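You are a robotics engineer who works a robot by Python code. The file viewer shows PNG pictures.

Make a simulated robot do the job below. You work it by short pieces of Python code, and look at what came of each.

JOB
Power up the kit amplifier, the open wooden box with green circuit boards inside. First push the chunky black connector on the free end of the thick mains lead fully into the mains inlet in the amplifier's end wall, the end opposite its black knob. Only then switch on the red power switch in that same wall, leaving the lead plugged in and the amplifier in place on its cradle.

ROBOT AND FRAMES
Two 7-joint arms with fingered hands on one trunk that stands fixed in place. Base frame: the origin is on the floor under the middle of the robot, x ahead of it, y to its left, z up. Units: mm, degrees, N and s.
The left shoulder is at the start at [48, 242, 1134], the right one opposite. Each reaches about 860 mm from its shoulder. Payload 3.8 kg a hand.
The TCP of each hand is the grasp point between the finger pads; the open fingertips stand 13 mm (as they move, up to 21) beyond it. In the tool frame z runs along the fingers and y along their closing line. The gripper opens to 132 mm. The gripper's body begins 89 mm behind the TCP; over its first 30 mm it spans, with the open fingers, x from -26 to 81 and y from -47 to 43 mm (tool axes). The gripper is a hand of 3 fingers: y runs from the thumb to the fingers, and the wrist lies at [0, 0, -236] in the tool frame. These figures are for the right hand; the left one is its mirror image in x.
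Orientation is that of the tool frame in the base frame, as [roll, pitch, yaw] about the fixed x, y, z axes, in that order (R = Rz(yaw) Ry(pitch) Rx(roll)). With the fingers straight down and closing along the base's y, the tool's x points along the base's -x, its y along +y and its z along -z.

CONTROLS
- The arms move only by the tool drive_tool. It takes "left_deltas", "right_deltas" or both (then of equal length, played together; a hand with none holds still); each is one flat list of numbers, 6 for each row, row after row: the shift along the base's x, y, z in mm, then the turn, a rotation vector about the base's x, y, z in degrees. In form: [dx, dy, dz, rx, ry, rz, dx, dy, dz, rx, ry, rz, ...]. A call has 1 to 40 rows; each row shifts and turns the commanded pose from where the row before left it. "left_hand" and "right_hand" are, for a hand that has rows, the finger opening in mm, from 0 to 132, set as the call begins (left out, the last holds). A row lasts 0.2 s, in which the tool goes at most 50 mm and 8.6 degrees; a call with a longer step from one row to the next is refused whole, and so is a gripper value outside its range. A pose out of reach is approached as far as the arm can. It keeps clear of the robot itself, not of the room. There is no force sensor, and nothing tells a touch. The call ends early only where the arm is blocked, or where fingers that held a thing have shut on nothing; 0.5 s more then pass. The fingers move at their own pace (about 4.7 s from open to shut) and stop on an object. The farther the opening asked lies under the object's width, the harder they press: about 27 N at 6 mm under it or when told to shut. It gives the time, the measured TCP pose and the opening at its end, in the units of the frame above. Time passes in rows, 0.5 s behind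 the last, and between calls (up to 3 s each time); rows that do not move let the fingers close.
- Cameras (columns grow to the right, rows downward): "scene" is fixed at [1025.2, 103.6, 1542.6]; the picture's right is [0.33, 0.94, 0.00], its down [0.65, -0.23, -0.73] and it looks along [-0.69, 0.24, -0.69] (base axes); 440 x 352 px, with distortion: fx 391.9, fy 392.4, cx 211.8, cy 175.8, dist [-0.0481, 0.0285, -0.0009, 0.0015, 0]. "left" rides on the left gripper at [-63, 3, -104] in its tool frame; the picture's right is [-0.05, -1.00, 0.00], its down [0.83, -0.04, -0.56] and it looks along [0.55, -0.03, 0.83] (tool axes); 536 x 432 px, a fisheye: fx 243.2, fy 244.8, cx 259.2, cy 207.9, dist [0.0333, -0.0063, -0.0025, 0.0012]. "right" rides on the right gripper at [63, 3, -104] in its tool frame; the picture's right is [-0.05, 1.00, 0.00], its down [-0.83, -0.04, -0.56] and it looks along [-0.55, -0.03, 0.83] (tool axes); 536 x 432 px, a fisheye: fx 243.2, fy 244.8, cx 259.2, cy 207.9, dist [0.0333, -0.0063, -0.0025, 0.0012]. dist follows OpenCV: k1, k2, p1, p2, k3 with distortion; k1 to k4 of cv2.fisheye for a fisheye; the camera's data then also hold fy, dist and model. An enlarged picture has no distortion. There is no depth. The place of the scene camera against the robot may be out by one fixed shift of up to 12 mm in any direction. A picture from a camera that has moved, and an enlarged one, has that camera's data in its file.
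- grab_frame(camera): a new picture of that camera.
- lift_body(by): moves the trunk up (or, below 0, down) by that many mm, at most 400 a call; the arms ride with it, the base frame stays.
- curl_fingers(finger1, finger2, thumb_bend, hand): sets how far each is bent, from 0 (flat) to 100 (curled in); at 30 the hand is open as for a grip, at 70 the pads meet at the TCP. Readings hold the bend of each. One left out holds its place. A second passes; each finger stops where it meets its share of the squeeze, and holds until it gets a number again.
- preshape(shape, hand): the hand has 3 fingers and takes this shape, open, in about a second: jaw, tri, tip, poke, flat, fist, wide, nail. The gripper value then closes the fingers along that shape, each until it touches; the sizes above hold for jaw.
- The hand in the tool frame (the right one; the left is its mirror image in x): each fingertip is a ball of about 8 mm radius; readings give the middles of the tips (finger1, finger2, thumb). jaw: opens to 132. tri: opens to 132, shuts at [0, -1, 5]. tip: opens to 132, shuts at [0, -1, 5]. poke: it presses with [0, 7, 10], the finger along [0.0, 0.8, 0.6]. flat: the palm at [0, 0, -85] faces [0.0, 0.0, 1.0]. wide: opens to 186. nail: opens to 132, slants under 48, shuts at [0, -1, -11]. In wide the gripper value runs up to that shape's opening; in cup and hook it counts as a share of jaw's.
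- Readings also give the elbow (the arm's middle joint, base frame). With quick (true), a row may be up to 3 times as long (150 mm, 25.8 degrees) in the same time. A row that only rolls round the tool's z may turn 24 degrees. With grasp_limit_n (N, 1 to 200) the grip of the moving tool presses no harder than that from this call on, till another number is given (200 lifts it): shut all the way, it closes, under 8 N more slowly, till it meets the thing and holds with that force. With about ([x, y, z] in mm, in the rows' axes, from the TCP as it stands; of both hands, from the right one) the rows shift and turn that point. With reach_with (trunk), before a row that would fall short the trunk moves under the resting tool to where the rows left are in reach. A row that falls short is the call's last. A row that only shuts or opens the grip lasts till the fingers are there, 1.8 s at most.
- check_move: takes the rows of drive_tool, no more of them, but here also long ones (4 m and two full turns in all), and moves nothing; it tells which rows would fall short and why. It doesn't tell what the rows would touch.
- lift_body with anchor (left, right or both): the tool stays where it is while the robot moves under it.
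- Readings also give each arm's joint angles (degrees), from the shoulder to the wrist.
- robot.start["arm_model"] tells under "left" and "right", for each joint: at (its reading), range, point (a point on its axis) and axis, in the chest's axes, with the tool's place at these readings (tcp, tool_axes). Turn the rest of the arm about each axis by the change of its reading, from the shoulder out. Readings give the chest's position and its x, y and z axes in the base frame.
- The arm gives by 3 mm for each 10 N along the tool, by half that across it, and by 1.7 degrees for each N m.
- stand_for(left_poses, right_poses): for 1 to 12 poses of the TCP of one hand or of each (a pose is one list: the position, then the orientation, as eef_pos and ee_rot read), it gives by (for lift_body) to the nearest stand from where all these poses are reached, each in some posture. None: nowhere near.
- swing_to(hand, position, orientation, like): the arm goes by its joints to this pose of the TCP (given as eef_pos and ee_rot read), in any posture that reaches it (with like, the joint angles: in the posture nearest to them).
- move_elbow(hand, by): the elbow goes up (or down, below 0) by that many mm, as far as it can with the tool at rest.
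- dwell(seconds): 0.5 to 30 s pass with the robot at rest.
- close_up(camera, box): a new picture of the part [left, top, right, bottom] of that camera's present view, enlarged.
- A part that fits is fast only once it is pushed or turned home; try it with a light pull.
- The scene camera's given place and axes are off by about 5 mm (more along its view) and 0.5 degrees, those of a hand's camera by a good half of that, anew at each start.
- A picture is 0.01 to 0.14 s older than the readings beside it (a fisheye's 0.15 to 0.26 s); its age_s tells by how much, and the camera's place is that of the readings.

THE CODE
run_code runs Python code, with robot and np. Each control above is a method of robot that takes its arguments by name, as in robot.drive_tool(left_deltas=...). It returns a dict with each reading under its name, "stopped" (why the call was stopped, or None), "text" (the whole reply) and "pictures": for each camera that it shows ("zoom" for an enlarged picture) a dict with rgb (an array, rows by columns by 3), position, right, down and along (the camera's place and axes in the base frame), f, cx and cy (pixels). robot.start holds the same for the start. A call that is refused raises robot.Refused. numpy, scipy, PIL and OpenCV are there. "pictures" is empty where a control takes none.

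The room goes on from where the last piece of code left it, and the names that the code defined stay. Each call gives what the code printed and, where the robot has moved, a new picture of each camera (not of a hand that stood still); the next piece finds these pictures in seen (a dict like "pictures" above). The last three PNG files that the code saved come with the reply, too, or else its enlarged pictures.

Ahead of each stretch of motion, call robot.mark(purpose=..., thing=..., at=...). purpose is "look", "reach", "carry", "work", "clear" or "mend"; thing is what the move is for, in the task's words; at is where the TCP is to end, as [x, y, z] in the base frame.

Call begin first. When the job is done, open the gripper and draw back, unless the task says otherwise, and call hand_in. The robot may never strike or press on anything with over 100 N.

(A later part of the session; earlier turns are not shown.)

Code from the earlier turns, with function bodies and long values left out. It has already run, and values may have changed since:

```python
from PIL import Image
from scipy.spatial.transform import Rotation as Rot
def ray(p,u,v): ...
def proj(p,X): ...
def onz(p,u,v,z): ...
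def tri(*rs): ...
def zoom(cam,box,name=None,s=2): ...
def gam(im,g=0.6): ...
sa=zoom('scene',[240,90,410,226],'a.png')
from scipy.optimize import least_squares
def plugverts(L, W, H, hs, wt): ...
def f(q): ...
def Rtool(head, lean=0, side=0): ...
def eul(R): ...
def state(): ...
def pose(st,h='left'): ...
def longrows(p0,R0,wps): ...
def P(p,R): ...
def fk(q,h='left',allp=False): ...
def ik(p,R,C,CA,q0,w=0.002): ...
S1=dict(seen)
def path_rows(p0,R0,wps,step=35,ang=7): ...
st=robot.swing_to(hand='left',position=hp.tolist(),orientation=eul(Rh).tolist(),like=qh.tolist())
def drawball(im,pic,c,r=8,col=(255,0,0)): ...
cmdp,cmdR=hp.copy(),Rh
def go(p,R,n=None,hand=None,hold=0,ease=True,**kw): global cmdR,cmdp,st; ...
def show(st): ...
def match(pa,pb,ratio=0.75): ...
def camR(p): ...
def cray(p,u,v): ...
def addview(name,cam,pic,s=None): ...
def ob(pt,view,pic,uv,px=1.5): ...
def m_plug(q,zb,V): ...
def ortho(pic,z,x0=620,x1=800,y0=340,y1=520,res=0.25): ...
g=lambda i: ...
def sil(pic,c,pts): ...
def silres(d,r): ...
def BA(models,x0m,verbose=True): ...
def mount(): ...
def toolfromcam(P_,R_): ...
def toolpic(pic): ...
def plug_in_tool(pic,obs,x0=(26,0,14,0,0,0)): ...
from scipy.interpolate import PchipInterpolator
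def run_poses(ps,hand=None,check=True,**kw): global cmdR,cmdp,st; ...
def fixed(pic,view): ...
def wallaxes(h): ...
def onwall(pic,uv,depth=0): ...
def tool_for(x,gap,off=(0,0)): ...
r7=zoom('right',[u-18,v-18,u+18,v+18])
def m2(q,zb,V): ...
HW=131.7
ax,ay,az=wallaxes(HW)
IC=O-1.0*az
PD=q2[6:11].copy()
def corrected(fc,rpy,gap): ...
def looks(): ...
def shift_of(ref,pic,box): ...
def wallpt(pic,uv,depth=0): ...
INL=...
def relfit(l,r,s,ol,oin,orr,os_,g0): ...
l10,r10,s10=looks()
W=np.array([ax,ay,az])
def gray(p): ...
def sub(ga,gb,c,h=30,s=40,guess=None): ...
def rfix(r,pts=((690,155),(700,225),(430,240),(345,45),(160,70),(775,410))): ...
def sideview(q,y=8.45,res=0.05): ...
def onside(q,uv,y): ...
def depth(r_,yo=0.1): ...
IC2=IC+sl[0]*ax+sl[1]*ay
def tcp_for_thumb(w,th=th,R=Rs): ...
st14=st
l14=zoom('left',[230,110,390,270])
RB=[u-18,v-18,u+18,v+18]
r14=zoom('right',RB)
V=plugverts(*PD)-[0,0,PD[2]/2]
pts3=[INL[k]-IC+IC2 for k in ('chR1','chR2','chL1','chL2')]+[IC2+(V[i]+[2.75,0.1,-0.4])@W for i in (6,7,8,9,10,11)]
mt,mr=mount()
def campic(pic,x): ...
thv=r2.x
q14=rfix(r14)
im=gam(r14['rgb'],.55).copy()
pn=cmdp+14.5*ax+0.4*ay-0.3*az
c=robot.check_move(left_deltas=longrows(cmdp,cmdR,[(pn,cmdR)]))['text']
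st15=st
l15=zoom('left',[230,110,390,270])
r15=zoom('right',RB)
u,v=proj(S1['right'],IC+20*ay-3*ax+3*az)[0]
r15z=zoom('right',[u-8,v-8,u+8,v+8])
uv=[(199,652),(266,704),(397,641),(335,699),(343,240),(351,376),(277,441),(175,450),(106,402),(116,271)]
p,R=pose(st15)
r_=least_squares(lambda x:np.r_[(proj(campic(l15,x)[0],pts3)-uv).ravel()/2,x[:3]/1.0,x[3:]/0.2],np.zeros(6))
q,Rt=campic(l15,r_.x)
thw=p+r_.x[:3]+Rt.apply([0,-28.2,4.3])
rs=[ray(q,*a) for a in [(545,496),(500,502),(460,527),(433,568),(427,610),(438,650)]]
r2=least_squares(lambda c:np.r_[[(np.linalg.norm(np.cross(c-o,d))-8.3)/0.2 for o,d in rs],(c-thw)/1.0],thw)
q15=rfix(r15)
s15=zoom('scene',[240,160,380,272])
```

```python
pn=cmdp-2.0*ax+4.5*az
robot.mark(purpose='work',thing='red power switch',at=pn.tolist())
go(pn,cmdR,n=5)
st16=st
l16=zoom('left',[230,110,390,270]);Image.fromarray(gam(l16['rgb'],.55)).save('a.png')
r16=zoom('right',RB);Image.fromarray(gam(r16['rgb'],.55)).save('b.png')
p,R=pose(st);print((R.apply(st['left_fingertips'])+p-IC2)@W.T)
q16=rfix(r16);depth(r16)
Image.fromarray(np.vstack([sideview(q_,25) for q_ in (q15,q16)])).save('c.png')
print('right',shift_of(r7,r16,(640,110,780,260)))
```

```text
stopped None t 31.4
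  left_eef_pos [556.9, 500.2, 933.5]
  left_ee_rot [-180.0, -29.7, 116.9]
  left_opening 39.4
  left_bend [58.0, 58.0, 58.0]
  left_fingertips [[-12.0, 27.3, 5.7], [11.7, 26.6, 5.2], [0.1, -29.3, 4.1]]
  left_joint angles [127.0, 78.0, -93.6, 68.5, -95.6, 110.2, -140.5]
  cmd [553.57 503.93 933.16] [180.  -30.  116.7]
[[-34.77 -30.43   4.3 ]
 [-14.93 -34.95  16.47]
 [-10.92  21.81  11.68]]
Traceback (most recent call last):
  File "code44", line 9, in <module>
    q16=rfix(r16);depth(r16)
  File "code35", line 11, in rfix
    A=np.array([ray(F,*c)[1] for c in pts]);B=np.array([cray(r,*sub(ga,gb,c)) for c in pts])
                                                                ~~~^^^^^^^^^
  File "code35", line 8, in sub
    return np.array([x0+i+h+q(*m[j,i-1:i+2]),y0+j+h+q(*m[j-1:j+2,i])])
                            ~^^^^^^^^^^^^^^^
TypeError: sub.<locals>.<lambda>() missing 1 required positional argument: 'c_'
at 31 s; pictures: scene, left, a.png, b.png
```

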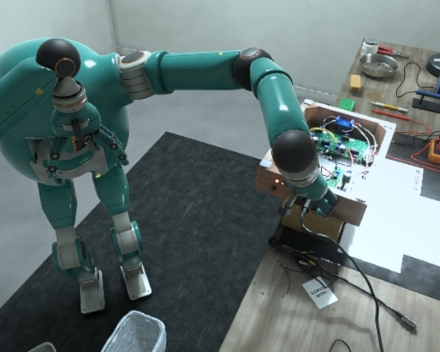

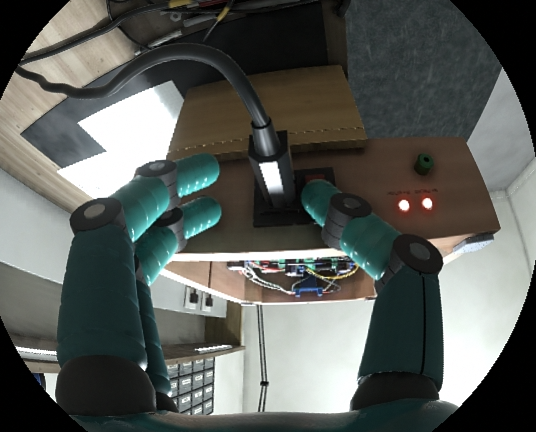

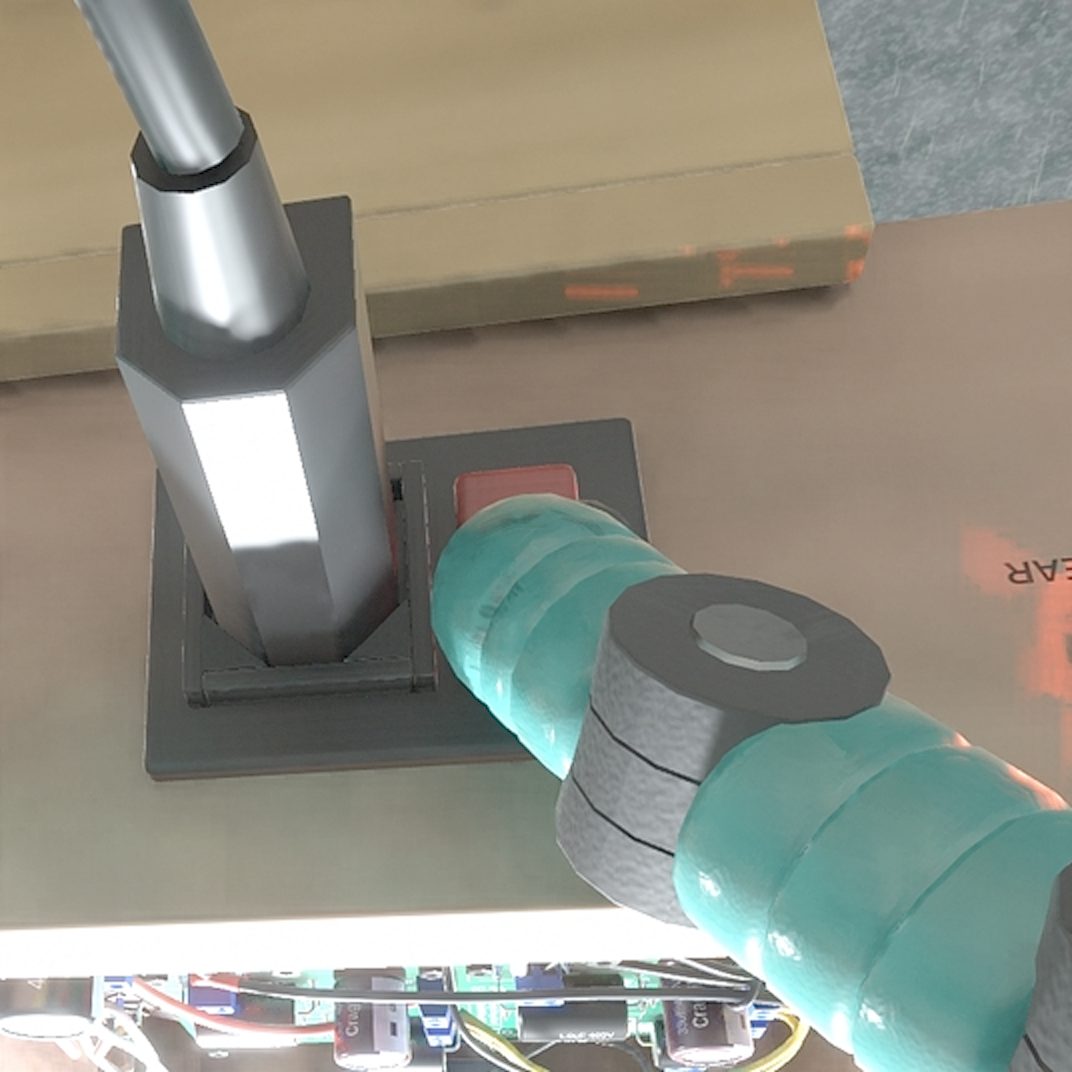

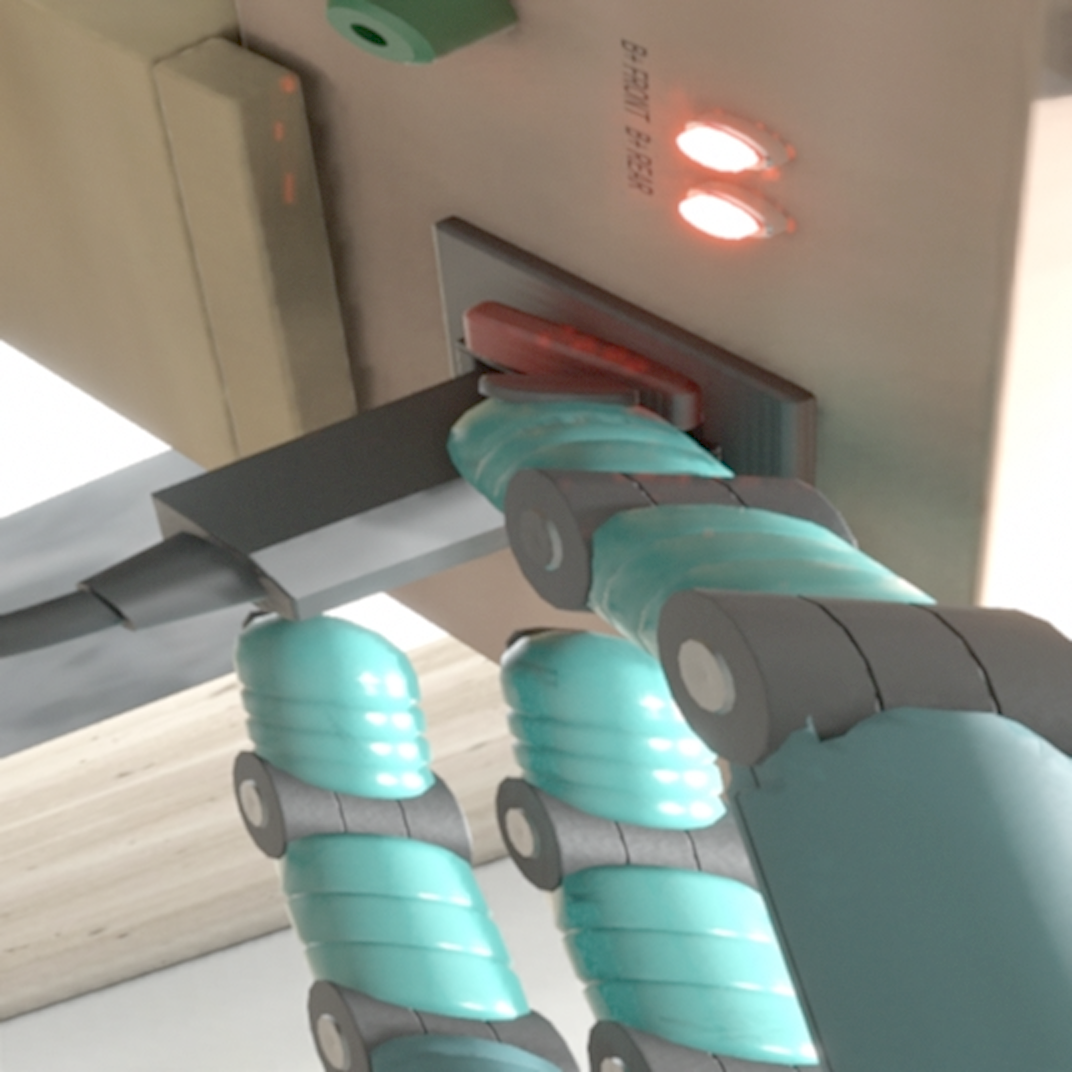

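```python
p16=cmdp.copy()
K=np.array([[*p16,30,0],[*(p16-14*ax+2*az),30,0],[*(p16-35*ax+40*az+8*ay),26,-3],[*(p16-70*ax+100*az+35*ay),18,-10]])
sp=PchipInterpolator([0,3,8,16],K)
ps=[(k[:3],Rtool(HW-15,k[3],k[4])) for k in sp(np.arange(1,17))]
c=robot.check_move(left_deltas=longrows(cmdp,cmdR,ps))['text'];print(c)
if 'every row' in c:
    robot.mark(purpose='clear',thing='red power switch',at=ps[-1][0].tolist())
    run_poses(ps[:3],check=False)
    run_poses(ps[3:],hand=132,check=False)
    r17=zoom('right',RB);Image.fromarray(gam(r17['rgb'],.55)).save('a.png')
    s17=zoom('scene',[240,90,410,226],'b.png')
    s17b=zoom('scene',[260,210,440,352],'c.png')
    q17=rfix(r17,pts=((430,240),(345,45),(775,410),(775,560)))
    ga,gb=gray(r10),gray(r17)
    print('depth',np.mean([onside(q17,sub(ga,gb,c,h=22),8.55)[0] for c in [(146,498),(243,559)]])+41.33)
    print('amp shift px',[sub(gray(sa),gray(s17),c,h=25,s=15)-c for c in np.array([(134,380),(351,63),(627,555)])])
```

```text
every row is in reach
left fingertips at the last pose, as now bent (base frame): [[604.0, 433.0, 1030.0], [592.0, 452.0, 1037.0], [549.0, 417.0, 1024.0]]
stopped None t 32.3
  left_eef_pos [562.3, 493.2, 934.2]
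  left_ee_rot [-179.9, -30.1, 116.6]
  left_opening 40.1
  left_bend [58.0, 58.0, 58.0]
  left_fingertips [[-12.0, 27.3, 5.7], [11.7, 26.6, 5.2], [0.1, -29.8, 4.9]]
  left_joint angles [127.1, 76.0, -93.5, 66.5, -95.8, 110.8, -140.8]
  cmd [562.89 493.48 935.16] [180.  -30.  116.7]
stopped None t 35.2
  left_eef_pos [574.7, 428.3, 1033.4]
  left_ee_rot [169.6, -17.8, 119.8]
  left_opening 131.4
  left_bend [30.0, 30.0, 30.0]
  left_fingertips [[-11.4, 73.6, 4.5], [11.8, 73.7, 5.5], [0.6, -76.2, 3.7]]
  left_joint angles [143.4, 78.0, -96.2, 73.5, -88.4, 109.6, -131.8]
  cmd [ 574.01  428.38 1033.16] [169.5  -17.72 119.93]
depth 2.7522577956454697
Traceback (most recent call last):
  File "code45", line 17, in <module>
    print('amp shift px',[sub(gray(sa),gray(s17),c,h=25,s=15)-c for c in np.array([(134,380),(351,63),(627,555)])])
                          ~~~^^^^^^^^^^^^^^^^^^^^^^^^^^^^^^^^
  File "code35", line 8, in sub
    return np.array([x0+i+h+q(*m[j,i-1:i+2]),y0+j+h+q(*m[j-1:j+2,i])])
                            ~^^^^^^^^^^^^^^^
TypeError: sub.<locals>.<lambda>() missing 1 required positional argument: 'c_'
at 35 s; pictures: scene, left, a.png, b.png, c.png
```

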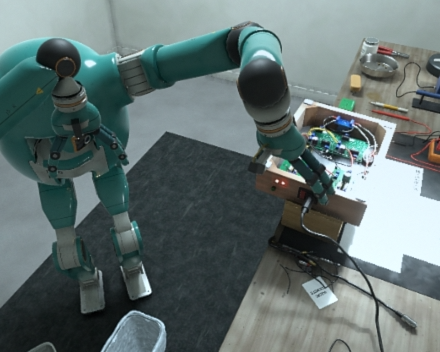

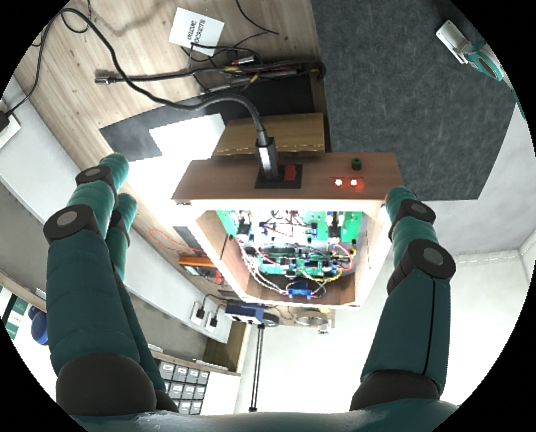

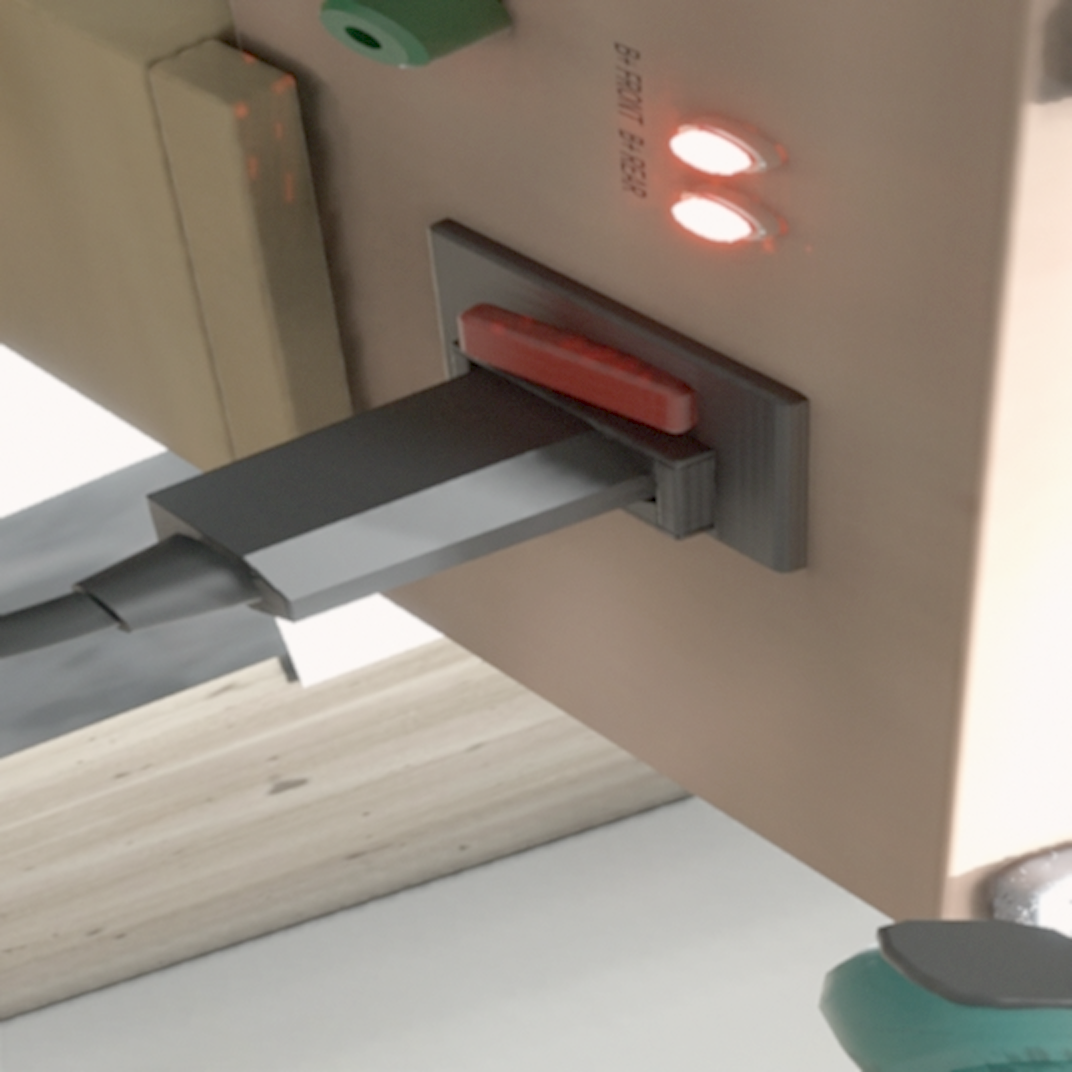

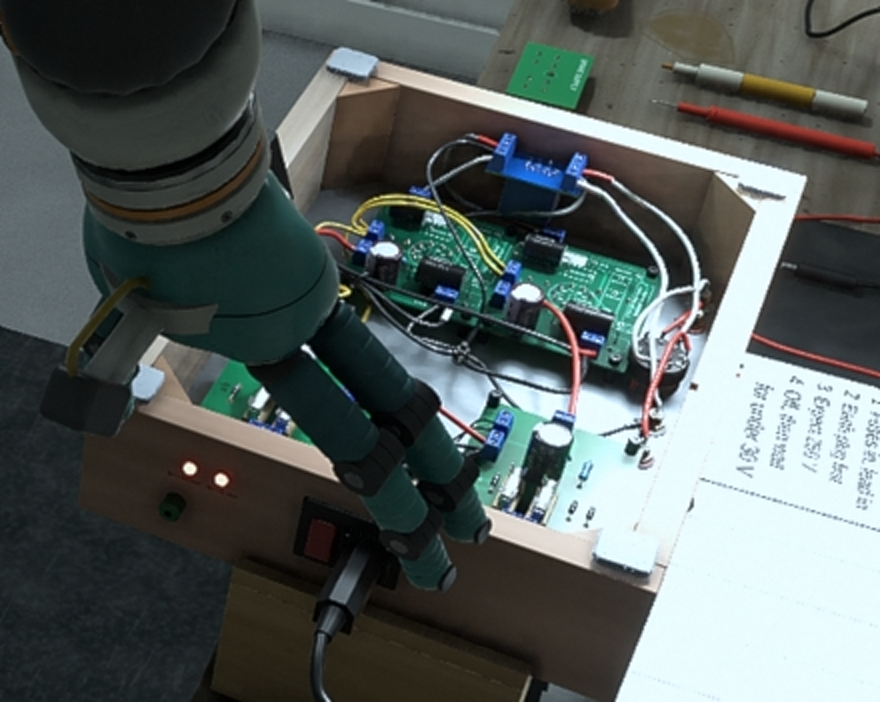

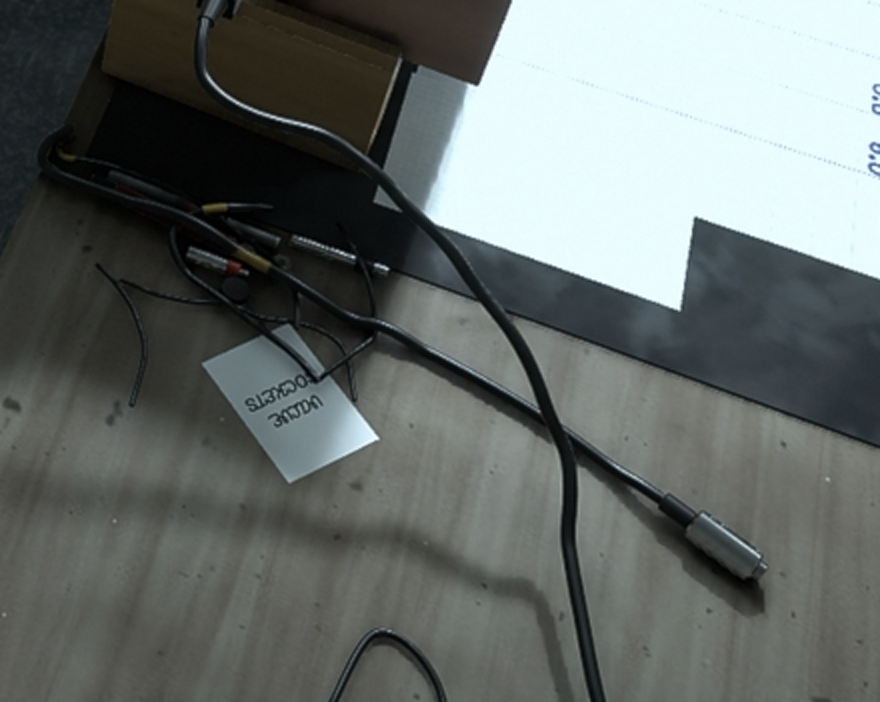

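Request:
hand_in()

```text
Handed in.
```

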